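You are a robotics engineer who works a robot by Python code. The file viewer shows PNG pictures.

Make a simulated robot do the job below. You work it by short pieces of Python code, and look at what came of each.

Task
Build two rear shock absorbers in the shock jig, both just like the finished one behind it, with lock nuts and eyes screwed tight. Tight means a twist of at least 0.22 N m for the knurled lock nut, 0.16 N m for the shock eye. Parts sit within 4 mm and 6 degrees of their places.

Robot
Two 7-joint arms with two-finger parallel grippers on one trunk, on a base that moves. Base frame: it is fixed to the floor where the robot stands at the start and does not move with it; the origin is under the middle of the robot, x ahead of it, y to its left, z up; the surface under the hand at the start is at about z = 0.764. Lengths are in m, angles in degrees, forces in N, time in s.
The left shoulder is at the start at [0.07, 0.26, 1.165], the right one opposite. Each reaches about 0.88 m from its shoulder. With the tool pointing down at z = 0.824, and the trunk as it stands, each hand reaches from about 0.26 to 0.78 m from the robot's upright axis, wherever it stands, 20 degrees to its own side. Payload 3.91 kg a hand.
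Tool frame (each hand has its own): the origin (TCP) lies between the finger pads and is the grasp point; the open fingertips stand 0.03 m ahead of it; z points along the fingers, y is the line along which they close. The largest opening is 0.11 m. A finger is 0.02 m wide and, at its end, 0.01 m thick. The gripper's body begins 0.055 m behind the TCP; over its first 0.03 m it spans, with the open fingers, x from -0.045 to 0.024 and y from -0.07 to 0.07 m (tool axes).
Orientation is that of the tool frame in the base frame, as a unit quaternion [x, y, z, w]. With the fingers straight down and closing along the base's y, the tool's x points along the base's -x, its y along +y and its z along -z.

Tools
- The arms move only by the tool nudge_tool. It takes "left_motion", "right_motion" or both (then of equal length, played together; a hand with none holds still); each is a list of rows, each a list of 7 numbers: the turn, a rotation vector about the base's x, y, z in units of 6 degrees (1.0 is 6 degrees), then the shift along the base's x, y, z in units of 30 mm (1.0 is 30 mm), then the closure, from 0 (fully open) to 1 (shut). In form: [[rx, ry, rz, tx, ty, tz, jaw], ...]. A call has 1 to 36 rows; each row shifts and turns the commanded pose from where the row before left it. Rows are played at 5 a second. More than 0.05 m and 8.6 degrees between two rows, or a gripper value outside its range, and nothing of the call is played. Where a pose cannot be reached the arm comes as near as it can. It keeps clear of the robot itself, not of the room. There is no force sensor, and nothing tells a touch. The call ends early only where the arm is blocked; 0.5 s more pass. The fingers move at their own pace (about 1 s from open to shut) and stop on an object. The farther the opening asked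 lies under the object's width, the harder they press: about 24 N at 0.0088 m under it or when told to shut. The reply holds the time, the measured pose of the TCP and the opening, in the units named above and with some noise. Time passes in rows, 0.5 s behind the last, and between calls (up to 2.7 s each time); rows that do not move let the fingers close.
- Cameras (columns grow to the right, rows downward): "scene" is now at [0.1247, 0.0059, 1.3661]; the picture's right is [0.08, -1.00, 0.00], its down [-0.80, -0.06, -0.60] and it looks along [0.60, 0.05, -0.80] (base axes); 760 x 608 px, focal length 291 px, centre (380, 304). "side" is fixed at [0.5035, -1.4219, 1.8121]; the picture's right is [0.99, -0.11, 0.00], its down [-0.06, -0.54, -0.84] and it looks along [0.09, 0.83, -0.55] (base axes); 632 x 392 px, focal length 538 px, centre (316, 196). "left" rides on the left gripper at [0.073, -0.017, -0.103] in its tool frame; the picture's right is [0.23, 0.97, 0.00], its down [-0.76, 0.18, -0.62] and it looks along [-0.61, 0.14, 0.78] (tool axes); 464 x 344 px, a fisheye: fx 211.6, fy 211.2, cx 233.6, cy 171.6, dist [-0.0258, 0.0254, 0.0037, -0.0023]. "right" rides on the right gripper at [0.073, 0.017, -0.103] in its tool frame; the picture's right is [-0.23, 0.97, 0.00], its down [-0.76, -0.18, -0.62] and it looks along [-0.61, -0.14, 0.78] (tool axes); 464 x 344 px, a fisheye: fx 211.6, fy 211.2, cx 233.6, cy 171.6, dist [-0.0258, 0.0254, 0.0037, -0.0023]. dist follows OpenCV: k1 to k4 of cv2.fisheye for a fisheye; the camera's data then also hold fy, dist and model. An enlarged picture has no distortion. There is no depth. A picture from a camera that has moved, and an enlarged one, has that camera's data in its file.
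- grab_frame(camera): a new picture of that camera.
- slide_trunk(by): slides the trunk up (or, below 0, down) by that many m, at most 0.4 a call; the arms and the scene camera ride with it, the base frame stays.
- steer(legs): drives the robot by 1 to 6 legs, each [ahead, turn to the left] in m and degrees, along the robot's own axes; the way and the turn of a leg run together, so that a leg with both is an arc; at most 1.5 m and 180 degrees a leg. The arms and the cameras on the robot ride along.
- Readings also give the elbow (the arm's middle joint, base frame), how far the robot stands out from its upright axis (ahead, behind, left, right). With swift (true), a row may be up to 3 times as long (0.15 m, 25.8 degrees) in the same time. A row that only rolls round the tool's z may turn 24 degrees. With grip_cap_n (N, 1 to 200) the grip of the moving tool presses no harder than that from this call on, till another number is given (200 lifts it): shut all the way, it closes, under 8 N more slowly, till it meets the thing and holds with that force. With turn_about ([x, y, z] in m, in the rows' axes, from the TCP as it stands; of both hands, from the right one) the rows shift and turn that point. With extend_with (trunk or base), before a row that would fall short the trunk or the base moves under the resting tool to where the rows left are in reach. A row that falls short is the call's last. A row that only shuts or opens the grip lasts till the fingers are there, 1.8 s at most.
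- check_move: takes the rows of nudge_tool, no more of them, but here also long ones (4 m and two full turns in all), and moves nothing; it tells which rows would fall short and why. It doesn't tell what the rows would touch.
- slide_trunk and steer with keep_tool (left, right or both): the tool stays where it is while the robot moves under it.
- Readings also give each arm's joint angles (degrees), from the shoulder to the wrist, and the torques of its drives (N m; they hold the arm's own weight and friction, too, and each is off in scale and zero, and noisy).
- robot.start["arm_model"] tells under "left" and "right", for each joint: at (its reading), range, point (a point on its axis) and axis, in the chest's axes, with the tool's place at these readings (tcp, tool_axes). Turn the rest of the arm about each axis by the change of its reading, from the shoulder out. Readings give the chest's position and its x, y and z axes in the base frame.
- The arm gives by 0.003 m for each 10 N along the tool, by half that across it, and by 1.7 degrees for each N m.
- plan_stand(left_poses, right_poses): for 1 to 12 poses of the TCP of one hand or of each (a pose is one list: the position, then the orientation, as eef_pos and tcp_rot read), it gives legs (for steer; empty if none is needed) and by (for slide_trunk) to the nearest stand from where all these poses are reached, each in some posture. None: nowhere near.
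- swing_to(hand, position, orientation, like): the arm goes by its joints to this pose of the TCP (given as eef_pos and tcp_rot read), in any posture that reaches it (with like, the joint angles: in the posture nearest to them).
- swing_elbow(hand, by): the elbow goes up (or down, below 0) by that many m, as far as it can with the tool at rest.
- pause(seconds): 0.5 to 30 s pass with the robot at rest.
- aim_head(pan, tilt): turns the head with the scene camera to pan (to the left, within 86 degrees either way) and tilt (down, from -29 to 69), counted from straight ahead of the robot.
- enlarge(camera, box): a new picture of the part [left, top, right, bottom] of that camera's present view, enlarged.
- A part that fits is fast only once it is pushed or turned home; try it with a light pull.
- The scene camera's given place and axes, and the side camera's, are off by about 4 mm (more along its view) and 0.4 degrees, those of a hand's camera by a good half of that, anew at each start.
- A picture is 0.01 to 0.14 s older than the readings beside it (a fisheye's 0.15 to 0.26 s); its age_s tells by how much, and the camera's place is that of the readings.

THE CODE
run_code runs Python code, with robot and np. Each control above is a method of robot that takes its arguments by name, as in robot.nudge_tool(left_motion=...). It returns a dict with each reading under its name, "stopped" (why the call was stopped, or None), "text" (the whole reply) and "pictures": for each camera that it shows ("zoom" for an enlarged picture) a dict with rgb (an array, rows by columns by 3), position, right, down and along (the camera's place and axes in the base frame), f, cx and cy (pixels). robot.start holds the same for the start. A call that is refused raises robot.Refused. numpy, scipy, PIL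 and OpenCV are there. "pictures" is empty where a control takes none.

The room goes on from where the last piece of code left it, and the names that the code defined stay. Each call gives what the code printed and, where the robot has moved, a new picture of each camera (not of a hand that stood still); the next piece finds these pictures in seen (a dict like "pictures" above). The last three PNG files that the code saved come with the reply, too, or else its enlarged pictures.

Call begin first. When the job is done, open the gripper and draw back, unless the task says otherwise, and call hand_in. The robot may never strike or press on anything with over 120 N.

Request:
begin()

```text
The code runs in /workdir/runs/start0.
time_s: 0.0
left_eef_pos: [0.5692, 0.2168, 1.0969]
left_tcp_rot: [0.0, 1.0, 0.0, -0.001]
left_grip_width: 0.1099
left_joint angles: [124.0, 21.0, -113.8, 83.9, -83.6, 32.4, 147.9]
left_joint torques: [22.34, 0.12, 7.74, -4.5, -0.3, 0.04, -0.15]
left_elbow: [0.3765, 0.3715, 1.3583]
right_eef_pos: [0.5718, -0.2449, 1.0821]
right_tcp_rot: [0.0, 1.0, 0.0, 0.0]
right_grip_width: 0.1102
right_joint angles: [122.5, 24.6, -114.1, 84.9, -83.6, 30.0, 145.6]
right_joint torques: [27.71, -1.69, 8.11, -2.71, 0.16, -0.12, -0.21]
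right_elbow: [0.3769, -0.3921, 1.3459]
trunk travel left (down, up): [-0.675, 0.265]
robot x, y, heading: [0.0005, 0.0035, 0.1]
stands out: [0.625, 0.284, 0.449, 0.473]
chest position: [0.0006, 0.0, 1.1638]
chest axes: [[1.0, 0.0, -0.0002], [0.0, 1.0, 0.0], [0.0002, 0.0, 1.0]]
head pan, tilt: [4.5, 53.3]
at 0 s; pictures: scene, right, left, side
```

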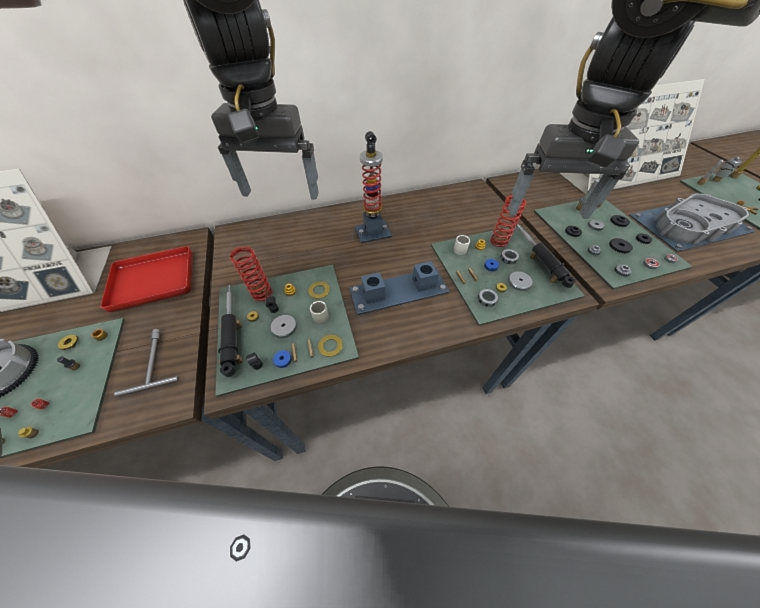

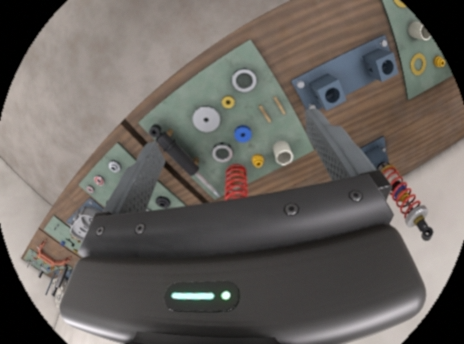

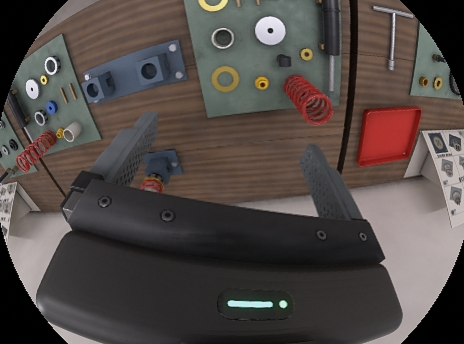

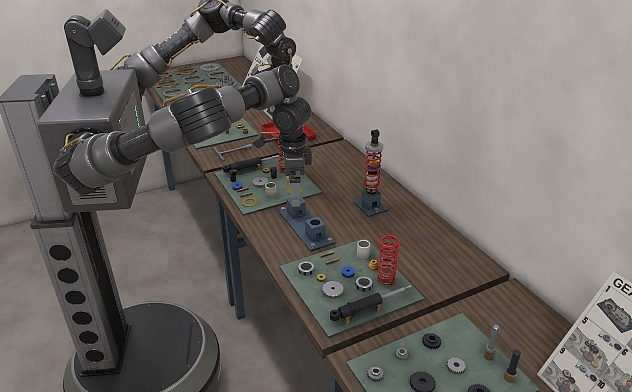

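```python
from PIL import Image
import cv2, json
def sv(p,name,scale=1):
    im=Image.fromarray(p['rgb'] if isinstance(p,dict) else p)
    if scale!=1: im=im.resize((int(im.width*scale),int(im.height*scale)),Image.LANCZOS)
    im.save(name)
def zoom(cam,box,name=None):
    r=robot.enlarge(camera=cam,box=list(box)); p=r['pictures']['zoom']
    if name: sv(p,name)
    return p
z1=zoom('scene',[320,120,430,250],'z1.png')
z2=zoom('scene',[205,240,365,400],'z2.png')
z3=zoom('scene',[425,185,595,335],'z3.png')
print({k:(v if k!='rgb' else v.shape) for k,v in z1.items()})
print(robot.start['arm_model'])
print(robot.start.keys())
```

```text
{'position': array([0.1247, 0.0059, 1.3661]), 'right': array([ 0.0785, -0.9969,  0.    ]), 'down': array([-0.7993, -0.063 , -0.5977]), 'along': array([ 0.5958,  0.047 , -0.8017]), 'f': 1361.1, 'cx': 403.4, 'cy': 860.6, 'age_s': 0.048, 'rgb': (608, 760, 3)}
{'left': {'at': [124.02, 21.02, -113.76, 83.85, -83.65, 32.42, 147.95], 'range': [[-66.0, 170.0], [-23.0, 147.0], [-147.0, 147.0], [2.0, 144.0], [-84.0, 84.0], [-115.0, 115.0], [-172.0, 172.0]], 'point': [[0.0698, 0.1878, 0.0001], [0.0698, 0.2602, 0.0001], [0.1576, 0.3009, 0.0594], [0.3779, 0.3694, 0.1931], [0.5341, 0.1951, 0.188], [0.5693, 0.2171, 0.1226], [0.5693, 0.2171, 0.0676]], 'axis': [[0.0, -1.0, 0.0], [-0.5597, 0.0, 0.8287], [-0.7736, -0.3587, -0.5224], [0.3924, 0.3761, -0.8394], [-0.7158, -0.4481, -0.5355], [-0.5306, 0.8476, -0.0001], [0.0006, 0.0004, 1.0]], 'slides': [False, False, False, False, False, False, False], 'tcp': [0.5692, 0.217, -0.0674], 'tool_axes': [[-1.0, 0.0001, 0.0006], [0.0001, 1.0, -0.0004], [-0.0006, -0.0004, -1.0]]}, 'right': {'at': [122.52, 24.64, -114.12, 84.9, -83.65, 29.95, 145.64], 'range': [[-66.0, 170.0], [-23.0, 147.0], [-147.0, 147.0], [2.0, 144.0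], [-84.0, 84.0], [-115.0, 115.0], [-172.0, 172.0]], 'point': [[0.0698, -0.1878, 0.0001], [0.0698, -0.2601, 0.0001], [0.1567, -0.3075, 0.0556], [0.3765, -0.3922, 0.1807], [0.5394, -0.2242, 0.174], [0.5714, -0.246, 0.1068], [0.5714, -0.246, 0.0518]], 'axis': [[0.0, -1.0, 0.0], [0.5378, 0.0, -0.8431], [0.7663, -0.4169, 0.4889], [-0.3473, 0.3714, 0.8611], [0.7152, -0.4891, 0.4994], [0.5645, 0.8255, 0.0001], [0.0001, 0.0, -1.0]], 'slides': [False, False, False, False, False, False, False], 'tcp': [0.5714, -0.246, -0.0832], 'tool_axes': [[-1.0, 0.0, -0.0001], [0.0, 1.0, 0.0], [0.0001, 0.0, -1.0]]}}
dict_keys(['stopped', 'text', 'time_s', 'left_eef_pos', 'left_tcp_rot', 'left_grip_width', 'left_joint angles', 'left_joint torques', 'left_elbow', 'right_eef_pos', 'right_tcp_rot', 'right_grip_width', 'right_joint angles', 'right_joint torques', 'right_elbow', 'trunk travel left (down, up)', 'robot x, y, heading', 'stands out', 'chest position', 'chest axes', 'head pan, tilt', 'pictures', 'arm_model'])
at 0 s; pictures: z1.png, z2.png, z3.png
```

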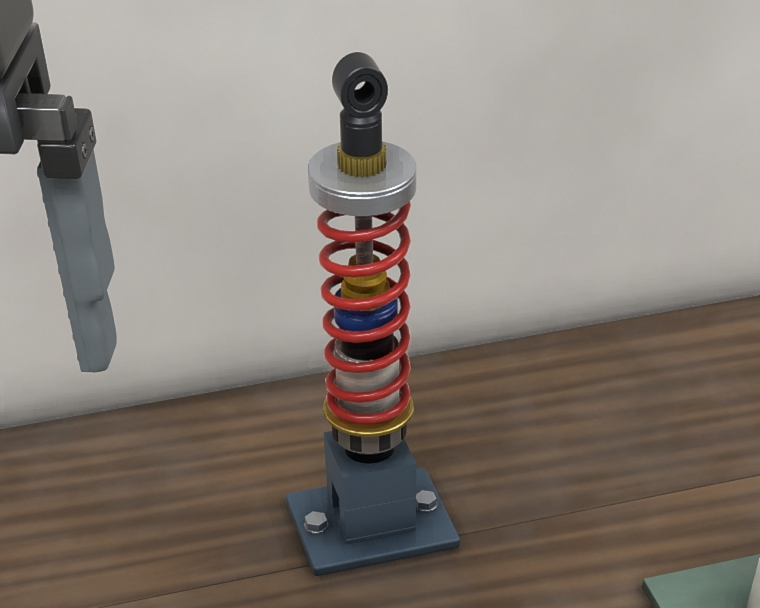

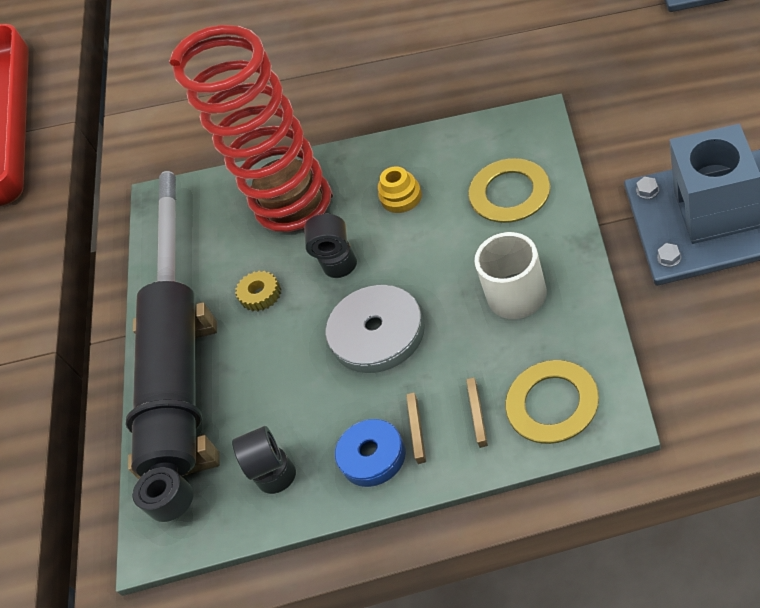

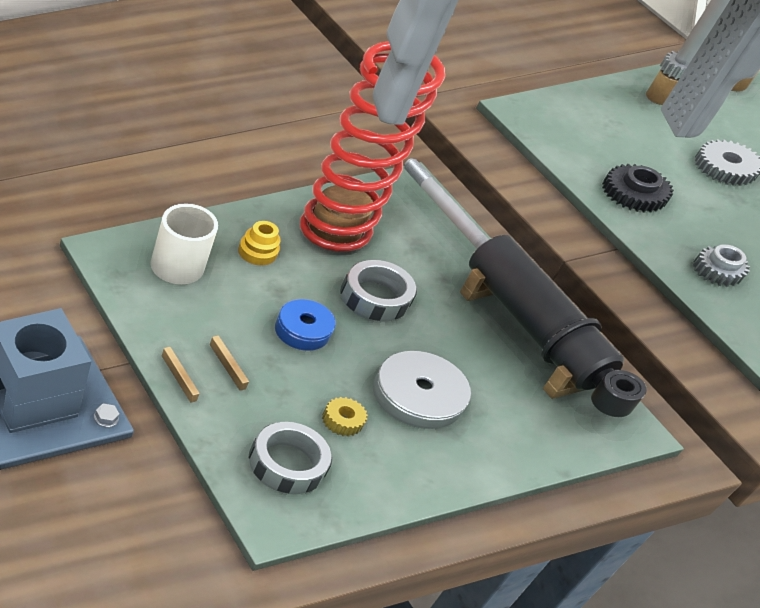

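```python
z1=zoom('side',[345,120,405,220],'z1.png')
z2=zoom('scene',[345,255,455,320],'z2.png')
z3=zoom('scene',[350,165,400,225],'z3.png')
print(robot.start['pictures']['side']['position'],robot.start['pictures']['side']['along'])
print(robot.start['text'])
```

```text
[ 0.5035 -1.4219  1.8121] [ 0.0913  0.832  -0.5473]
time_s: 0.0
left_eef_pos: [0.5692, 0.2168, 1.0969]
left_tcp_rot: [0.0, 1.0, 0.0, -0.001]
left_grip_width: 0.1099
left_joint angles: [124.0, 21.0, -113.8, 83.9, -83.6, 32.4, 147.9]
left_joint torques: [22.34, 0.12, 7.74, -4.5, -0.3, 0.04, -0.15]
left_elbow: [0.3765, 0.3715, 1.3583]
right_eef_pos: [0.5718, -0.2449, 1.0821]
right_tcp_rot: [0.0, 1.0, 0.0, 0.0]
right_grip_width: 0.1102
right_joint angles: [122.5, 24.6, -114.1, 84.9, -83.6, 30.0, 145.6]
right_joint torques: [27.71, -1.69, 8.11, -2.71, 0.16, -0.12, -0.21]
right_elbow: [0.3769, -0.3921, 1.3459]
trunk travel left (down, up): [-0.675, 0.265]
robot x, y, heading: [0.0005, 0.0035, 0.1]
stands out: [0.625, 0.284, 0.449, 0.473]
chest position: [0.0006, 0.0, 1.1638]
chest axes: [[1.0, 0.0, -0.0002], [0.0, 1.0, 0.0], [0.0002, 0.0, 1.0]]
head pan, tilt: [4.5, 53.3]
at 0 s; pictures: z1.png, z2.png, z3.png
```

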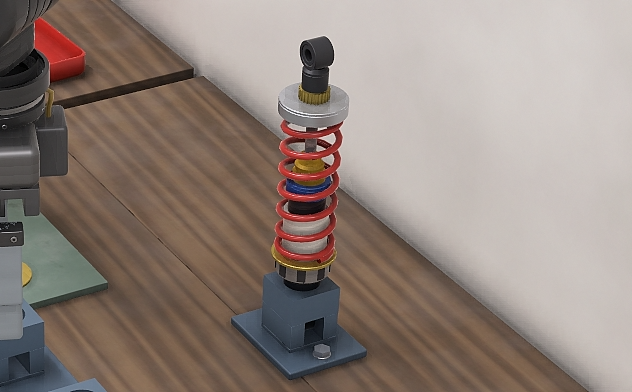

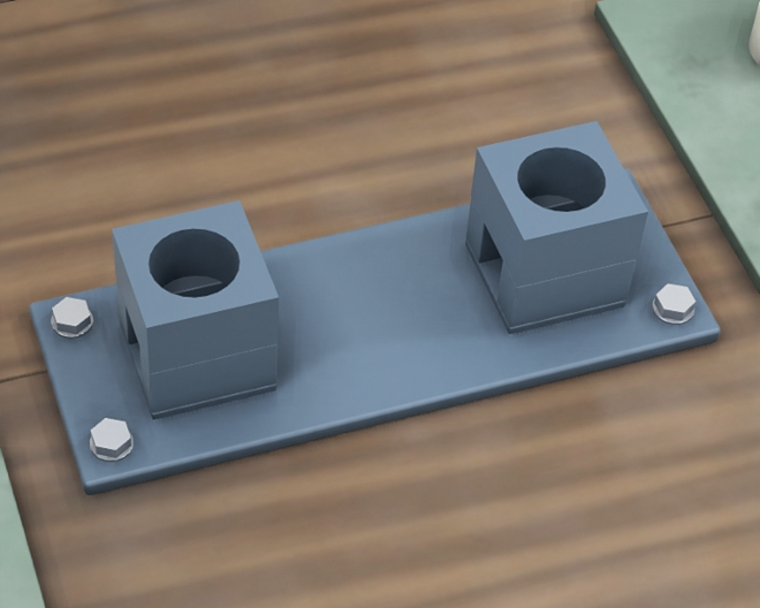

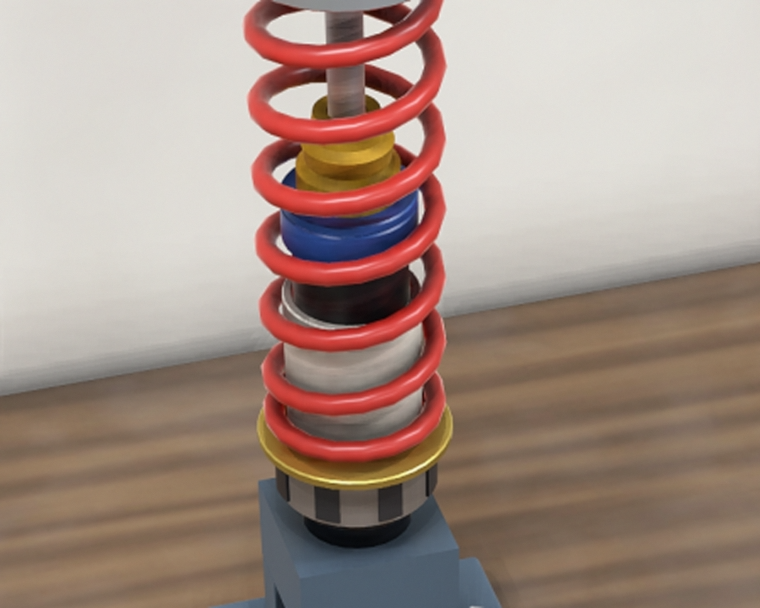

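```python
import time
from scipy.spatial.transform import Rotation as Rot
from scipy.optimize import least_squares
np.set_printoptions(precision=4,suppress=True,linewidth=160)
def camR(p): return np.array([p['right'],p['down'],p['along']]).T
def ray(p,u,v):
    if p.get('dist') is not None and p.get('model') is not None and 'fish' in str(p.get('model')):
        K=np.array([[p['f'],0,p['cx']],[0,p['fy'],p['cy']],[0,0,1.]])
        xd=(u-p['cx'])/p['f']; yd=(v-p['cy'])/p['fy']; td=np.hypot(xd,yd); th=td; k=p['dist']
        for _ in range(20): th=td/(1+k[0]*th**2+k[1]*th**4+k[2]*th**6+k[3]*th**8)
        d=np.array([np.sin(th)*xd/max(td,1e-9),np.sin(th)*yd/max(td,1e-9),np.cos(th)])
    else: d=np.array([(u-p['cx'])/p['f'],(v-p['cy'])/p['f'],1.])
    d=camR(p)@d
    return np.array(p['position']),d/np.linalg.norm(d)
def proj(p,X):
    X=np.atleast_2d(X); c=(X-np.array(p['position']))@camR(p)
    if p.get('dist') is not None and 'fish' in str(p.get('model')):
        r=np.hypot(c[:,0],c[:,1]); th=np.arctan2(r,c[:,2]); k=p['dist']; td=th*(1+k[0]*th**2+k[1]*th**4+k[2]*th**6+k[3]*th**8)
        return np.c_[p['cx']+p['f']*td*c[:,0]/r,p['cy']+p['fy']*td*c[:,1]/r]
    return np.c_[p['cx']+p['f']*c[:,0]/c[:,2],p['cy']+p['f']*c[:,1]/c[:,2]]
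def onz(p,u,v,z):
    o,d=ray(p,u,v); return o+d*(z-o[2])/d[2]
def tri(rays):
    A=np.zeros((3,3));b=np.zeros(3)
    for o,d in rays:
        M=np.eye(3)-np.outer(d,d);A+=M;b+=M@o
    X=np.linalg.solve(A,b)
    return X,[np.linalg.norm(np.cross(X-o,d)) for o,d in rays]
S0=robot.start['pictures']['scene']
print({k:v for k,v in robot.start['pictures']['left'].items() if k!='rgb'})
print('jig plate',[onz(z2,*q,0.770) for q in [(32,302),(86,484),(718,330)]])
zs=zoom('side',[270,190,350,260],'z1.png')
zr=zoom('side',[270,225,430,345],'z2.png')
zl=zoom('side',[205,130,325,220],'z3.png')
```

```text
{'position': array([0.4965, 0.1999, 1.1991]), 'right': array([-0.2271,  0.9739,  0.0009]), 'down': array([0.7615, 0.1771, 0.6235]), 'along': array([ 0.6071,  0.1423, -0.7817]), 'f': 211.6, 'cx': 233.6, 'cy': 171.6, 'fy': 211.2, 'dist': array([-0.0258,  0.0254,  0.0037, -0.0023]), 'model': 'fisheye', 'age_s': 0.238}
jig plate [array([0.6171, 0.1261, 0.77  ]), array([0.5337, 0.0946, 0.77  ]), array([ 0.6238, -0.1373,  0.77  ])]
at 0 s; pictures: z1.png, z2.png, z3.png
```

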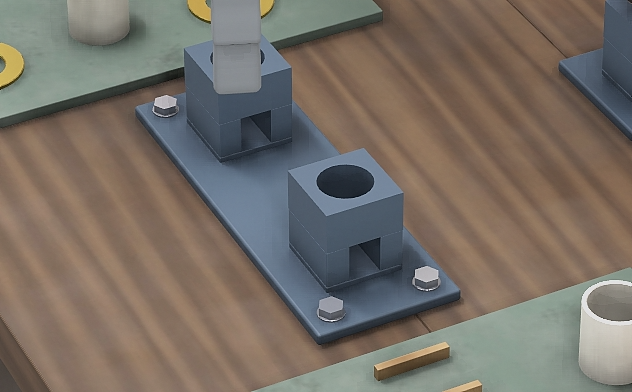

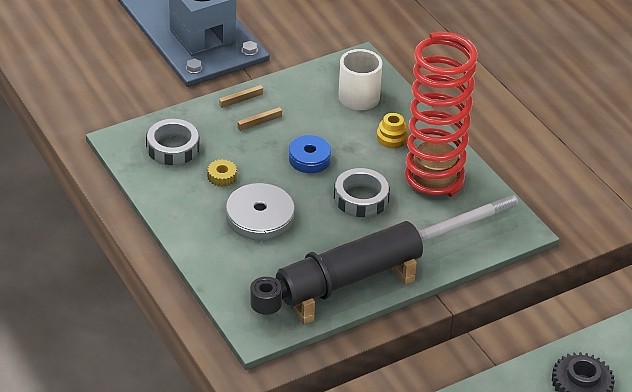

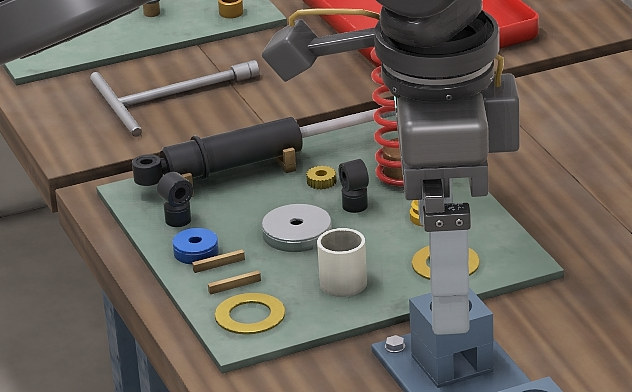

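```python
for n,(u,v,z) in dict(edgeL=(205,416,.764),edgeR=(600,305,.764),backL=(215,228,.764),backR=(487,178,.764),Ldamp_eye=(228,369,.785),Ldamp_tip=(229,286,.785),Rdamp_eye=(568,279,.785),Rdamp_tip=(520,227,.785),fin=(374,234,.77),matL1=(216,394,.767),matL2=(358,357,.767),matR1=(479,324,.767),matR2=(584,295,.767)).items():
    X=onz(S0,u,v,z); c,s=np.cos(np.radians(21)),np.sin(np.radians(21)); d=X[:2]-[0.620,-0.006]
    print(n,X,'table frame',np.array([c*d[0]+s*d[1],-s*d[0]+c*d[1]]))
AM=robot.start['arm_model']
def fk(h,q,full=False):
    m=AM[h]; R=np.eye(3); t=np.zeros(3); pts=[]
    for i in range(7):
        a=np.array(m['axis'][i]);a=a/np.linalg.norm(a);p=np.array(m['point'][i])
        pts.append(R@p+t)
        Ri=Rot.from_rotvec(a*np.radians(q[i]-m['at'][i])).as_matrix()
        t=t+R@(p-Ri@p); R=R@Ri
    P=R@np.array(m['tcp'])+t; A=R@np.array(m['tool_axes']).T
    return (P,A,pts) if full else (P,A)
def ik(h,P,A,q0,w=1e-3,margin=2):
    rg=np.array(AM[h]['range']); lo=rg[:,0]+margin; hi=rg[:,1]-margin
    def f(q):
        p,a=fk(h,q); return np.r_[(p-P)*10,Rot.from_matrix(a@A.T).as_rotvec(),w*np.radians(q-q0)]
    r=least_squares(f,np.clip(q0,lo+.1,hi-.1),bounds=(lo,hi))
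    return r.x,np.linalg.norm(r.fun[:3])/10,np.degrees(np.linalg.norm(r.fun[3:6]))
for h in ['left','right']:
    print(h,fk(h,np.zeros(7),True))
```

```text
edgeL [0.2653 0.369  0.764 ] table frame [-0.1967  0.4772]
edgeR [ 0.6134 -0.5236  0.764 ] table frame [-0.1916 -0.4809]
backL [0.8335 0.5922 0.764 ] table frame [0.4137 0.482 ]
backR [ 1.2013 -0.3182  0.764 ] table frame [ 0.4308 -0.4998]
Ldamp_eye [0.3585 0.3499 0.785 ] table frame [-0.1166  0.426 ]
Ldamp_tip [0.5841 0.4377 0.785 ] table frame [0.1254 0.4271]
Rdamp_eye [ 0.6786 -0.4523  0.785 ] table frame [-0.1053 -0.4376]
Rdamp_tip [ 0.8878 -0.3697  0.785 ] table frame [ 0.1196 -0.4355]
fin [0.8373 0.0808 0.77  ] table frame [0.2339 0.0032]
matL1 [0.3095 0.3638 0.767 ] table frame [-0.1573  0.4565]
matL2 [0.417  0.0789 0.767 ] table frame [-0.1591  0.152 ]
matR1 [ 0.5282 -0.2049  0.767 ] table frame [-0.157  -0.1527]
matR2 [ 0.6414 -0.4912  0.767 ] table frame [-0.1539 -0.4607]
left (array([ 0.0699,  0.2601, -0.8777]), array([[-1.    ,  0.0001,  0.0002],
       [ 0.0001,  1.    , -0.0001],
       [-0.0002, -0.0001, -1.    ]]), [array([0.0698, 0.1878, 0.0001]), array([0.0698, 0.2602, 0.0001]), array([ 0.0698,  0.2602, -0.1134]), array([ 0.1009,  0.2602, -0.3782]), array([ 0.07  ,  0.2602, -0.6103]), array([ 0.0699,  0.2602, -0.6877]), array([ 0.0699,  0.2602, -0.7427])])
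right (array([ 0.0701, -0.2602, -0.8779]), array([[-1.    ,  0.    ,  0.0003],
       [ 0.    ,  1.    ,  0.0001],
       [-0.0003,  0.0001, -1.    ]]), [array([ 0.0698, -0.1878,  0.0001]), array([ 0.0698, -0.2601,  0.0001]), array([ 0.0699, -0.2602, -0.1134]), array([ 0.101 , -0.2601, -0.3783]), array([ 0.0701, -0.2602, -0.6103]), array([ 0.0701, -0.2602, -0.6879]), array([ 0.0701, -0.2602, -0.7429])])
at 0 s; pictures: none, as the robot has not moved
```

```python
def Rz(a): return Rot.from_euler('z',a,degrees=True).as_matrix()
def Ry(a): return Rot.from_euler('y',a,degrees=True).as_matrix()
def Rx(a): return Rot.from_euler('x',a,degrees=True).as_matrix()
DOWN_F=np.array([[1,0,0],[0,-1,0],[0,0,-1.]]).T   # camera on far side
def margin_ik(h,P,A,n=8,seed=0):
    rg=np.array(AM[h]['range'],float); mid=rg.mean(1); half=(rg[:,1]-rg[:,0])/2
    rng=np.random.default_rng(seed); best=None
    for i in range(n):
        q0=mid+half*rng.uniform(-.7,.7,7)
        def f(q):
            p,a=fk(h,q); return np.r_[(p-P)*30,3*Rot.from_matrix(a@A.T).as_rotvec(),0.02*((q-mid)/half)**3]
        r=least_squares(f,q0,bounds=(rg[:,0],rg[:,1]),max_nfev=60)
        e=np.linalg.norm(r.fun[:6]); m=np.min(half-abs(r.x-mid))
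        sc=m if e<0.02 else -100*e
        if best is None or sc>best[0]: best=(sc,r.x)
    return best
t=time.time()
for d in [0.45,0.52]:
  for cz in [1.164,1.30]:
    print('d',d,'cz',cz)
    for n,P,A in [('pick',(d-.02,.43,.79),DOWN_F),('ins',(d,.07,.87),Ry(-90)@DOWN_F),('insUp',(d,.07,.97),Ry(-90)@DOWN_F),('far',(d+.1,.36,.88),DOWN_F),('rod',(d,.07,1.0),DOWN_F),('rodHi',(d,.07,1.13),DOWN_F),('cross',(d,-.07,1.02),DOWN_F)]:
        sc,q=margin_ik('left',np.array(P)-[0,0,cz],A,n=4); print('  ',n,round(sc,1),q.round(0))
print(time.time()-t)
```

```text
d 0.45 cz 1.164
   pick 16.9 [  90.   61. -114.  109.  -67.   -8.  -44.]
   ins 16.0 [ -9.  -2. -49. 120.  50. -11. 156.]
   insUp 9.7 [ -3.  -9. -53. 134.  59. -22. 134.]
   far 16.4 [ 105.   41. -122.   93.  -68.   10.  -39.]
   rod 23.6 [ 122.    9. -114.  113.  -60.   22.   13.]
   rodHi 22.2 [ 138.    9. -113.  106.  -62.   42.    8.]
   cross 11.8 [ 124.  -11. -111.   92.  -60.   32.   16.]
d 0.45 cz 1.3
   pick 25.7 [ 61.  56. -97.  91. -58. -16. -59.]
   ins 3.7 [-17.  -9. -29.  96.  26.  12. 168.]
   insUp 10.5 [-12.  -2. -46. 114.  45.  -5. 161.]
   far 20.8 [  83.   39. -112.   81.  -63.   -1.  -48.]
   rod 22.6 [ 104.    7. -118.  109.  -61.    5.   10.]
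   rodHi 23.6 [ 122.    9. -114.  113.  -60.   22.   13.]
   cross 10.1 [ 105.  -13. -114.   90.  -63.   14.   13.]
d 0.52 cz 1.164
   pick 14.8 [  87.   54. -108.   93.  -69.   -3.  -51.]
   ins 10.6 [ -1.  -4. -43. 111.  45. -15. 161.]
   insUp 15.5 [  8.  -8. -48. 124.  58. -28. 143.]
   far 16.9 [ 102.   31. -124.   71.  -67.   19.  -50.]
   rod 22.1 [ 120.    6. -119.   96.  -62.   27.   -1.]
   rodHi 21.1 [ 136.    4. -121.   89.  -63.   46.   -6.]
   cross 8.4 [ 121.  -15. -118.   74.  -63.   38.    1.]
d 0.52 cz 1.3
   pick 31.8 [  72.   46. -113.   76.  -52.   -4.  -59.]
   ins 9.2 [  17.    8.  -80.   79.   75.  -15. -160.]
   insUp 6.9 [ -4.  -5. -39. 106.  39.  -9. 165.]
   far 20.0 [  82.   29. -113.   56.  -64.    9.  -59.]
   rod 16.5 [  99.    7. -113.   92.  -68.    8.   -5.]
   rodHi 22.2 [ 120.    6. -119.   96.  -62.   26.   -1.]
   cross 8.3 [ 103.  -15. -117.   72.  -65.   21.   -2.]
29.657525300979614
at 0 s; pictures: none, as the robot has not moved
```

```python
r=robot.slide_trunk(by=0.10)
tgt=np.array([0.620,-0.006])-0.48*np.array([np.cos(np.radians(21)),np.sin(np.radians(21))])
a=np.degrees(np.arctan2(tgt[1],tgt[0])); L=np.linalg.norm(tgt); print(a,L)
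r=robot.steer(legs=[[0,a],[L,0],[0,21-a]])
print(r['text'])
r=robot.aim_head(pan=0,tilt=55)
print(r['text'])
```

```text
-46.004539069025476 0.24745328758827687
time_s: 8.8
left_eef_pos: [0.631, 0.2227, 1.1982]
left_tcp_rot: [-0.174, 0.985, -0.001, -0.001]
left_grip_width: 0.1099
left_joint angles: [123.9, 20.9, -113.5, 83.5, -84.0, 32.4, 147.7]
left_joint torques: [22.04, 0.7, 7.49, -4.69, -0.18, -0.02, -0.19]
left_elbow: [0.3995, 0.3007, 1.4578]
right_eef_pos: [0.7929, -0.2125, 1.1808]
right_tcp_rot: [-0.173, 0.985, -0.001, -0.001]
right_grip_width: 0.1102
right_joint angles: [122.5, 24.7, -114.0, 84.9, -83.8, 29.9, 145.6]
right_joint torques: [27.54, -1.18, 7.84, -2.6, 0.17, -0.11, -0.17]
right_elbow: [0.6593, -0.4142, 1.4449]
trunk travel left (down, up): [-0.774, 0.166]
robot x, y, heading: [0.1705, -0.1792, 20.1]
stands out: [0.625, 0.284, 0.448, 0.474]
chest position: [0.1706, -0.1764, 1.2651]
chest axes: [[0.9394, 0.3428, -0.0002], [-0.3428, 0.9394, 0.0006], [0.0004, -0.0005, 1.0]]
head pan, tilt: [4.5, 53.3]
time_s: 9.8
left_eef_pos: [0.6311, 0.2231, 1.198]
left_tcp_rot: [-0.174, 0.985, -0.001, -0.001]
left_grip_width: 0.1099
left_joint angles: [123.9, 20.9, -113.5, 83.5, -84.0, 32.4, 147.7]
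left_joint torques: [22.25, 0.12, 7.8, -4.57, -0.29, 0.06, -0.18]
left_elbow: [0.3995, 0.3007, 1.4578]
right_eef_pos: [0.7926, -0.2124, 1.1808]
right_tcp_rot: [-0.173, 0.985, -0.001, -0.001]
right_grip_width: 0.1102
right_joint angles: [122.5, 24.7, -114.0, 84.9, -83.8, 29.9, 145.6]
right_joint torques: [27.83, -2.05, 8.17, -2.5, 0.11, -0.05, -0.11]
right_elbow: [0.6598, -0.4147, 1.4444]
trunk travel left (down, up): [-0.774, 0.166]
robot x, y, heading: [0.1705, -0.1792, 20.1]
stands out: [0.625, 0.284, 0.449, 0.473]
chest position: [0.1707, -0.1763, 1.2624]
chest axes: [[0.9397, 0.342, -0.0002], [-0.342, 0.9397, 0.0], [0.0002, 0.0, 1.0]]
head pan, tilt: [0.1, 55.0]
at 10 s; pictures: scene, right, left, side
```

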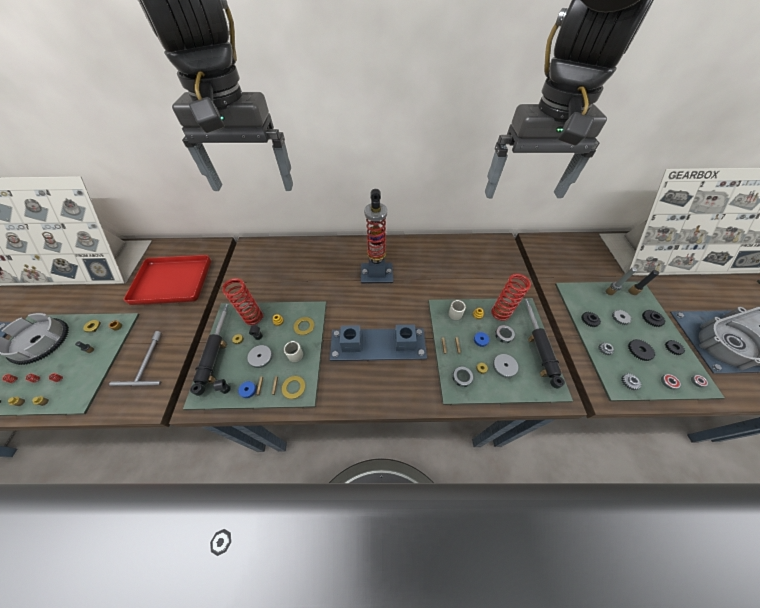

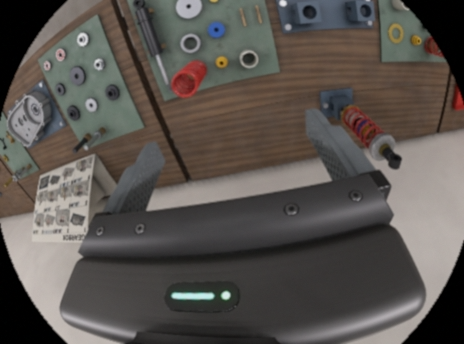

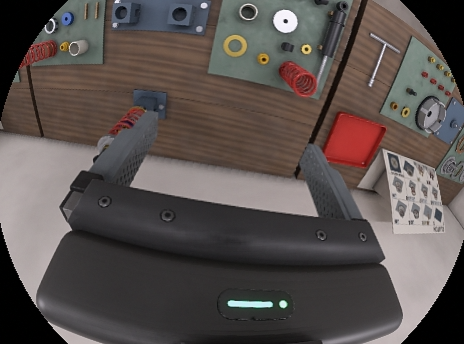

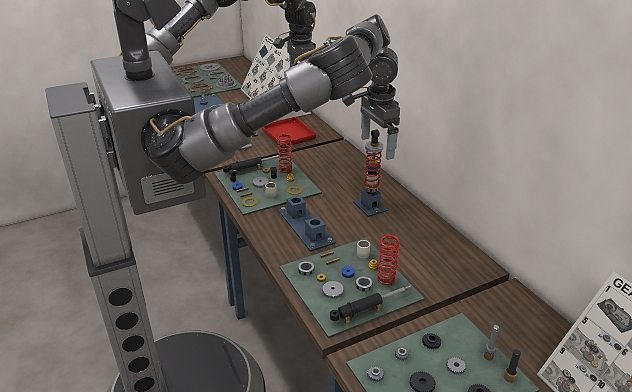

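```python
TY=21.0; TO=np.array([0.620,-0.006,0.]); RT=Rz(TY)
def b2t(P): return (np.array(P)-TO)@RT
def t2b(P): return RT@np.array(P)+TO
def picT(p):
    q=dict(p); q['position']=b2t(p['position'])
    for k in ['right','down','along']: q[k]=RT.T@np.array(p[k])
    return q
def pose(r,h): return b2t(r[h+'_eef_pos']), RT.T@Rot.from_quat(r[h+'_tcp_rot']).as_matrix()
rs=[robot.grab_frame(camera='left') for i in range(6)]
print(rs[0].keys())
for r in rs: print(r.get('time_s'),r.get('left_eef_pos'),r.get('left_tcp_rot'),r['pictures']['left']['position'],r['pictures']['left']['along'])
rs=[robot.pause(seconds=0.5) for i in range(8)]
for r in rs: print(r['time_s'],r['left_eef_pos'],r['left_tcp_rot'],r['left_joint angles'],r['left_joint torques'],r['chest position'])
r=robot.enlarge(camera='left',box=[200,0,360,120]); print({k:(v if k!='rgb' else v.shape) for k,v in r['pictures']['zoom'].items()}); print(r['text'])
```

```text
dict_keys(['stopped', 'text', 'taken', 'pictures'])
None None None [0.5697 0.1809 1.2999] [ 0.5216  0.339  -0.783 ]
None None None [0.5697 0.1809 1.2999] [ 0.5216  0.339  -0.783 ]
None None None [0.5697 0.1809 1.2999] [ 0.5216  0.339  -0.783 ]
None None None [0.5697 0.1809 1.2999] [ 0.5216  0.339  -0.783 ]
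None None None [0.5697 0.1809 1.2999] [ 0.5216  0.339  -0.783 ]
None None None [0.5697 0.1809 1.2999] [ 0.5216  0.339  -0.783 ]
10.4 [0.6311, 0.2232, 1.198] [-0.174, 0.985, -0.001, -0.001] [123.9, 20.9, -113.5, 83.5, -84.0, 32.4, 147.7] [22.36, -0.1, 7.62, -4.4, -0.27, 0.02, -0.16] [0.1706, -0.1763, 1.2624]
10.9 [0.6311, 0.2232, 1.198] [-0.174, 0.985, -0.001, -0.001] [123.9, 20.9, -113.5, 83.5, -84.0, 32.4, 147.7] [22.49, 0.15, 7.65, -4.44, -0.29, 0.06, -0.13] [0.1706, -0.1763, 1.2624]
11.4 [0.6311, 0.2232, 1.198] [-0.174, 0.985, -0.001, -0.001] [123.9, 20.9, -113.5, 83.5, -84.0, 32.4, 147.7] [22.2, 0.06, 7.84, -4.56, -0.31, 0.04, -0.16] [0.1707, -0.1763, 1.2624]
11.9 [0.6311, 0.2232, 1.198] [-0.174, 0.985, -0.001, -0.001] [123.9, 20.9, -113.5, 83.5, -84.0, 32.4, 147.7] [22.26, 0.18, 7.5, -4.61, -0.24, 0.04, -0.14] [0.1707, -0.1763, 1.2624]
12.4 [0.6311, 0.2232, 1.198] [-0.174, 0.985, -0.001, -0.001] [123.9, 20.9, -113.5, 83.5, -84.0, 32.4, 147.7] [22.42, 0.06, 7.81, -4.38, -0.26, 0.04, -0.19] [0.1707, -0.1763, 1.2624]
12.9 [0.6311, 0.2232, 1.198] [-0.174, 0.985, -0.001, -0.001] [123.9, 20.9, -113.5, 83.5, -84.0, 32.4, 147.7] [22.31, 0.04, 7.86, -4.49, -0.31, 0.06, -0.18] [0.1707, -0.1763, 1.2624]
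13.4 [0.6311, 0.2232, 1.198] [-0.174, 0.985, -0.001, -0.001] [123.9, 20.9, -113.5, 83.5, -84.0, 32.4, 147.7] [22.18, 0.16, 7.81, -4.53, -0.28, 0.02, -0.15] [0.1707, -0.1763, 1.2624]
13.9 [0.6311, 0.2232, 1.198] [-0.174, 0.985, -0.001, -0.001] [123.9, 20.9, -113.5, 83.5, -84.0, 32.4, 147.7] [22.61, 0.14, 7.63, -4.39, -0.32, 0.04, -0.18] [0.1707, -0.1763, 1.2624]
{'position': array([0.5697, 0.1809, 1.2999]), 'right': array([-0.5457,  0.838 , -0.0006]), 'down': array([0.656 , 0.4275, 0.6221]), 'along': array([ 0.5216,  0.339 , -0.783 ]), 'f': 404.2, 'cx': 85.0, 'cy': 540.3, 'age_s': 0.232, 'rgb': (464, 464, 3)}
1.91 times; it has an f, cx and cy of its own
at 14 s; pictures: scene, side, 029_zoom.png
```

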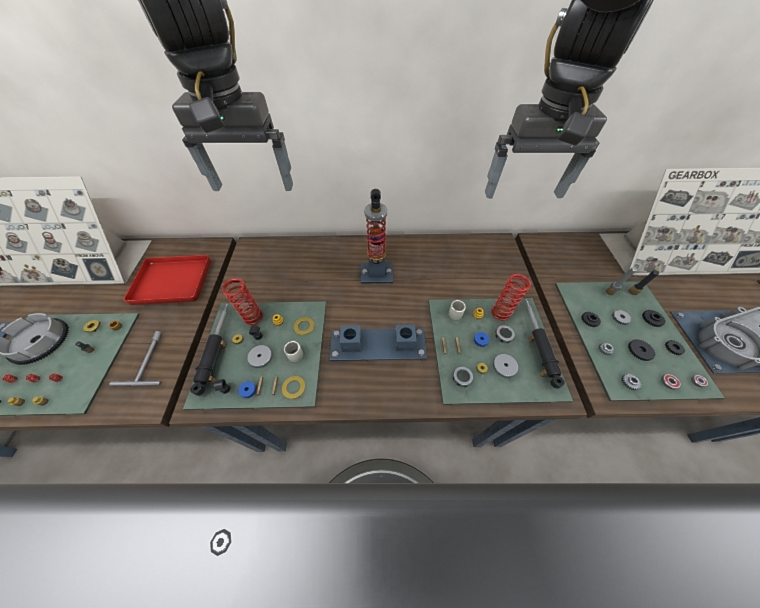

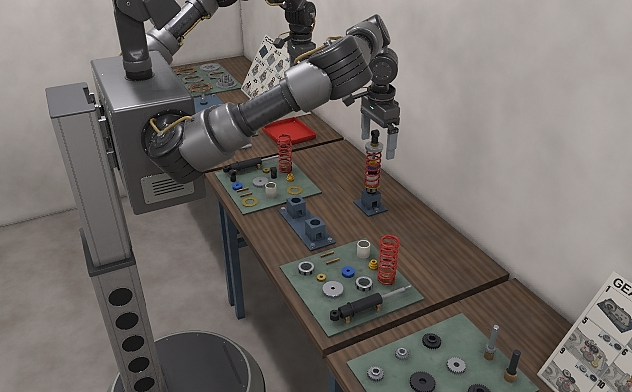

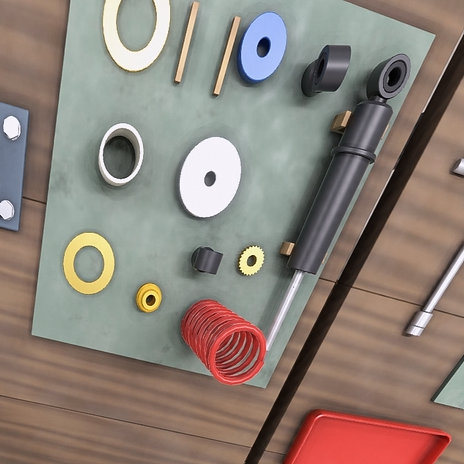

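```python
ST={'r':rs[-1]}; JAW={'left':0.0,'right':0.0}; CMD={}
def upd(r):
    if 'left_eef_pos' in r: ST['r']=r
    return r
def cur(h): return pose(ST['r'],h)
def rows_to(P0,A0,P1,A1,j0,j1=None,v=0.03,w=6.,nmin=1,ease=True):
    if j1 is None: j1=j0
    dP=RT@(np.array(P1)-P0); rv=RT@Rot.from_matrix(A1@A0.T).as_rotvec()
    n=max(nmin,int(np.ceil(max(np.linalg.norm(dP)/v,np.degrees(np.linalg.norm(rv))/w)-1e-9)))
    wt=np.ones(n)
    if ease and n>=3: wt=np.r_[0.5,np.ones(n-1),0.5]
    wt=wt/wt.sum(); cs=np.cumsum(wt)
    return [list(np.degrees(rv)*x/6)+list(dP*x/0.03)+[float(j0+(j1-j0)*c)] for x,c in zip(wt,cs)]
def play(h,rows,**kw):
    r=None
    for i in range(0,len(rows),36):
        r=upd(robot.nudge_tool(**{h+'_motion':[[float(x) for x in q] for q in rows[i:i+36]]},**kw))
        if r['stopped']: print('STOPPED',h,r['stopped']); break
    JAW[h]=rows[-1][6]
    return r
def perr(h,P,A):
    p,a=cur(h); return (p-P)*1000,np.degrees(Rot.from_matrix(a@A.T).as_rotvec())
def go(h,P=None,A=None,jaw=None,v=0.03,w=6.,via=(),quiet=False,**kw):
    P0,A0=cur(h); rows=[]; j=JAW[h]
    way=list(via)+[(P,A)]
    for k,(p,a) in enumerate(way):
        p=P0 if p is None else np.array(p,float); a=A0 if a is None else a
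        j1=jaw if (jaw is not None and k==len(way)-1) else j
        rows+=rows_to(P0,A0,p,a,j,j1,v,w); P0,A0,j=p,a,j1
    r=play(h,rows,**kw); CMD[h]=(P0,A0)
    if not quiet:
        e=perr(h,P0,A0); print(h,'at',cur(h)[0],'err mm',e[0].round(2),'deg',e[1].round(2),'w',r[h+'_grip_width'],'q',r[h+'_joint angles'])
    return r
def chk(h,way):
    P0,A0=cur(h); rows=[]
    for p,a in way:
        p=P0 if p is None else np.array(p,float); a=A0 if a is None else a
        rows+=rows_to(P0,A0,p,a,JAW[h],None,0.06,15,ease=False); P0,A0=p,a
    return robot.check_move(**{h+'_motion':[[float(x) for x in q] for q in rows]})['text']
def DN(yaw): return Rz(yaw)@DOWN_F     # yaw = direction of the camera side
print(cur('left'),cur('right'))
print(chk('left',[((-0.05,0.3,1.1),DN(90)),((-0.05,0.3,1.05),DN(0))]))
r=go('left',(-0.02,0.30,1.05),DN(0),via=[((-0.0,0.3,1.12),DN(90))])
print(r['text'])
```

```text
(array([0.0925, 0.21  , 1.198 ]), array([[-0.9999,  0.0168, -0.0023],
       [ 0.0168,  0.9999, -0.0016],
       [ 0.0023, -0.0016, -1.    ]])) (array([ 0.0872, -0.2545,  1.1808]), array([[-0.9998,  0.0188, -0.0023],
       [ 0.0188,  0.9998, -0.0016],
       [ 0.0023, -0.0016, -1.    ]]))
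every row is in reach
left at [-0.0195  0.3003  1.0491] err mm [ 0.53  0.32 -0.9 ] deg [-0.11  0.02 -0.02] w 0.1099 q [120.0, 41.8, -125.0, 121.1, -66.9, 11.9, -14.2]
time_s: 20.8
left_eef_pos: [0.4942, 0.2674, 1.0491]
left_tcp_rot: [0.983, 0.182, 0.0, 0.001]
left_grip_width: 0.1099
left_joint angles: [120.0, 41.8, -125.0, 121.1, -66.9, 11.9, -14.2]
left_joint torques: [17.9, -2.09, 8.16, -3.16, -0.16, -0.09, -0.13]
left_elbow: [0.32, 0.4018, 1.3998]
right_eef_pos: [0.7925, -0.2121, 1.1809]
right_tcp_rot: [-0.173, 0.985, -0.001, -0.001]
right_grip_width: 0.1102
right_joint angles: [122.5, 24.7, -114.0, 84.9, -83.8, 29.9, 145.6]
right_joint torques: [28.03, -0.8, 8.27, -2.9, 0.03, -0.13, -0.14]
right_elbow: [0.6598, -0.4147, 1.4444]
left joints allow a turn about the tool's z of: [160.0, -180.0]
trunk travel left (down, up): [-0.774, 0.166]
robot x, y, heading: [0.1705, -0.1792, 20.1]
stands out: [0.625, 0.284, 0.573, 0.473]
chest position: [0.1705, -0.1762, 1.2625]
chest axes: [[0.9397, 0.3421, -0.0002], [-0.3421, 0.9397, -0.0001], [0.0001, 0.0002, 1.0]]
head pan, tilt: [0.1, 55.0]
at 21 s; pictures: scene, left, side
```

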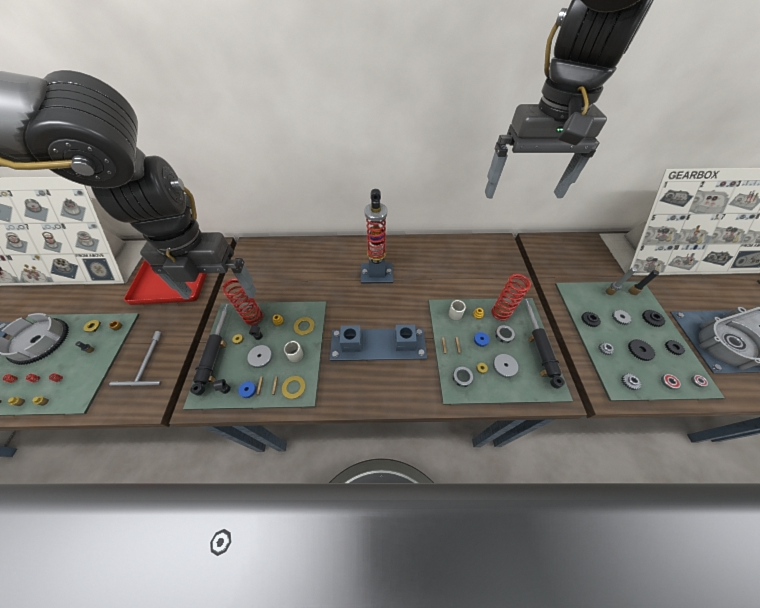

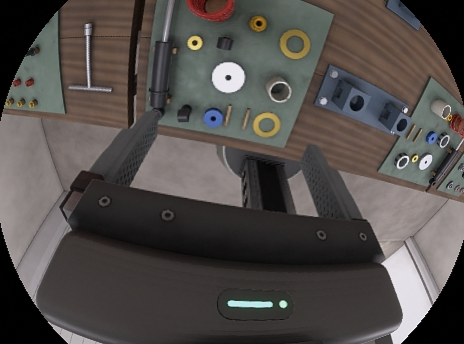

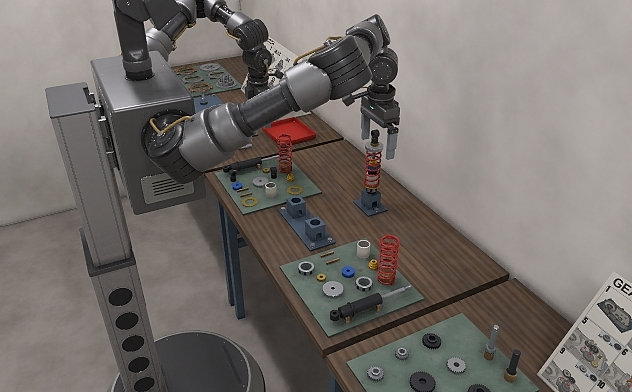

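```python
for i in range(3):
    r=play('left',[[0,0,0,0,0,0,0]]); print('zero',cur('left')[0])
for i in range(4):
    r=play('left',[[0,0,0,0,0,-0.01,0]]); print('dz-0.3mm',cur('left')[0])
for i in range(4):
    r=play('left',[[0,0,0,0.01,0,0,0]]); print('dx+0.3mm',cur('left')[0])
def frame(cam):
    p=picT(robot.grab_frame(camera=cam)['pictures'][cam]); p['cam']=cam; return p
SIZE={'left':(464,344),'right':(464,344),'scene':(760,608),'side':(632,392)}
def shot(cam,X,half,name=None,fr=None,scale=1):
    fr=fr or frame(cam); X=np.array(X,float)
    uv=proj(fr,X)[0]; d=np.linalg.norm(X-fr['position']); s=max(half/d*fr['f'],8)
    W,H=SIZE[cam]
    box=[max(0,uv[0]-s),max(0,uv[1]-s),min(W,uv[0]+s),min(H,uv[1]+s)]
    p=picT(robot.enlarge(camera=cam,box=[int(round(b)) for b in box])['pictures']['zoom']); p['cam']=cam
    if cam in('left','right'): p['tool']=cur(cam)
    if name: sv(p,name,scale)
    return p
def mont(ps,name,cols=3,size=None):
    ims=[(p['rgb'] if isinstance(p,dict) else p) for p in ps]
    if size: ims=[cv2.resize(i,(size,int(size*i.shape[0]/i.shape[1])),interpolation=cv2.INTER_AREA if size<i.shape[1] else cv2.INTER_CUBIC) for i in ims]
    h=max(i.shape[0] for i in ims); w=max(i.shape[1] for i in ims); n=len(ims); cols=min(cols,n); rws=(n+cols-1)//cols
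    M=np.zeros((rws*h,cols*w,3),np.uint8)
    for k,i in enumerate(ims): M[k//cols*h:k//cols*h+i.shape[0],k%cols*w:k%cols*w+i.shape[1]]=i
    Image.fromarray(M).save(name)
f1=shot('scene',(0.234,0.003,0.85),0.05); f2=shot('scene',(0.234,0.003,0.99),0.05)
f3=shot('side',(0.234,0.003,0.86),0.06); f4=shot('side',(0.234,0.003,0.98),0.06)
mont([f1,f2,f3,f4],'z1.png',2)
sl=shot('scene',(-0.02,0.30,0.78),0.16,'z2.png'); sr=shot('scene',(-0.02,-0.30,0.78),0.16,'z3.png')
```

```text
zero [-0.0193  0.3002  1.049 ]
zero [-0.0193  0.3002  1.0491]
zero [-0.0193  0.3002  1.0491]
dz-0.3mm [-0.0183  0.2984  1.0483]
dz-0.3mm [-0.0182  0.2982  1.0488]
dz-0.3mm [-0.0184  0.2997  1.049 ]
dz-0.3mm [-0.0191  0.2984  1.0478]
dx+0.3mm [-0.0192  0.2985  1.0479]
dx+0.3mm [-0.0184  0.2978  1.0479]
dx+0.3mm [-0.0184  0.298   1.0478]
dx+0.3mm [-0.0185  0.2979  1.0478]
at 26 s; pictures: scene, side, z1.png, z2.png, z3.png
```

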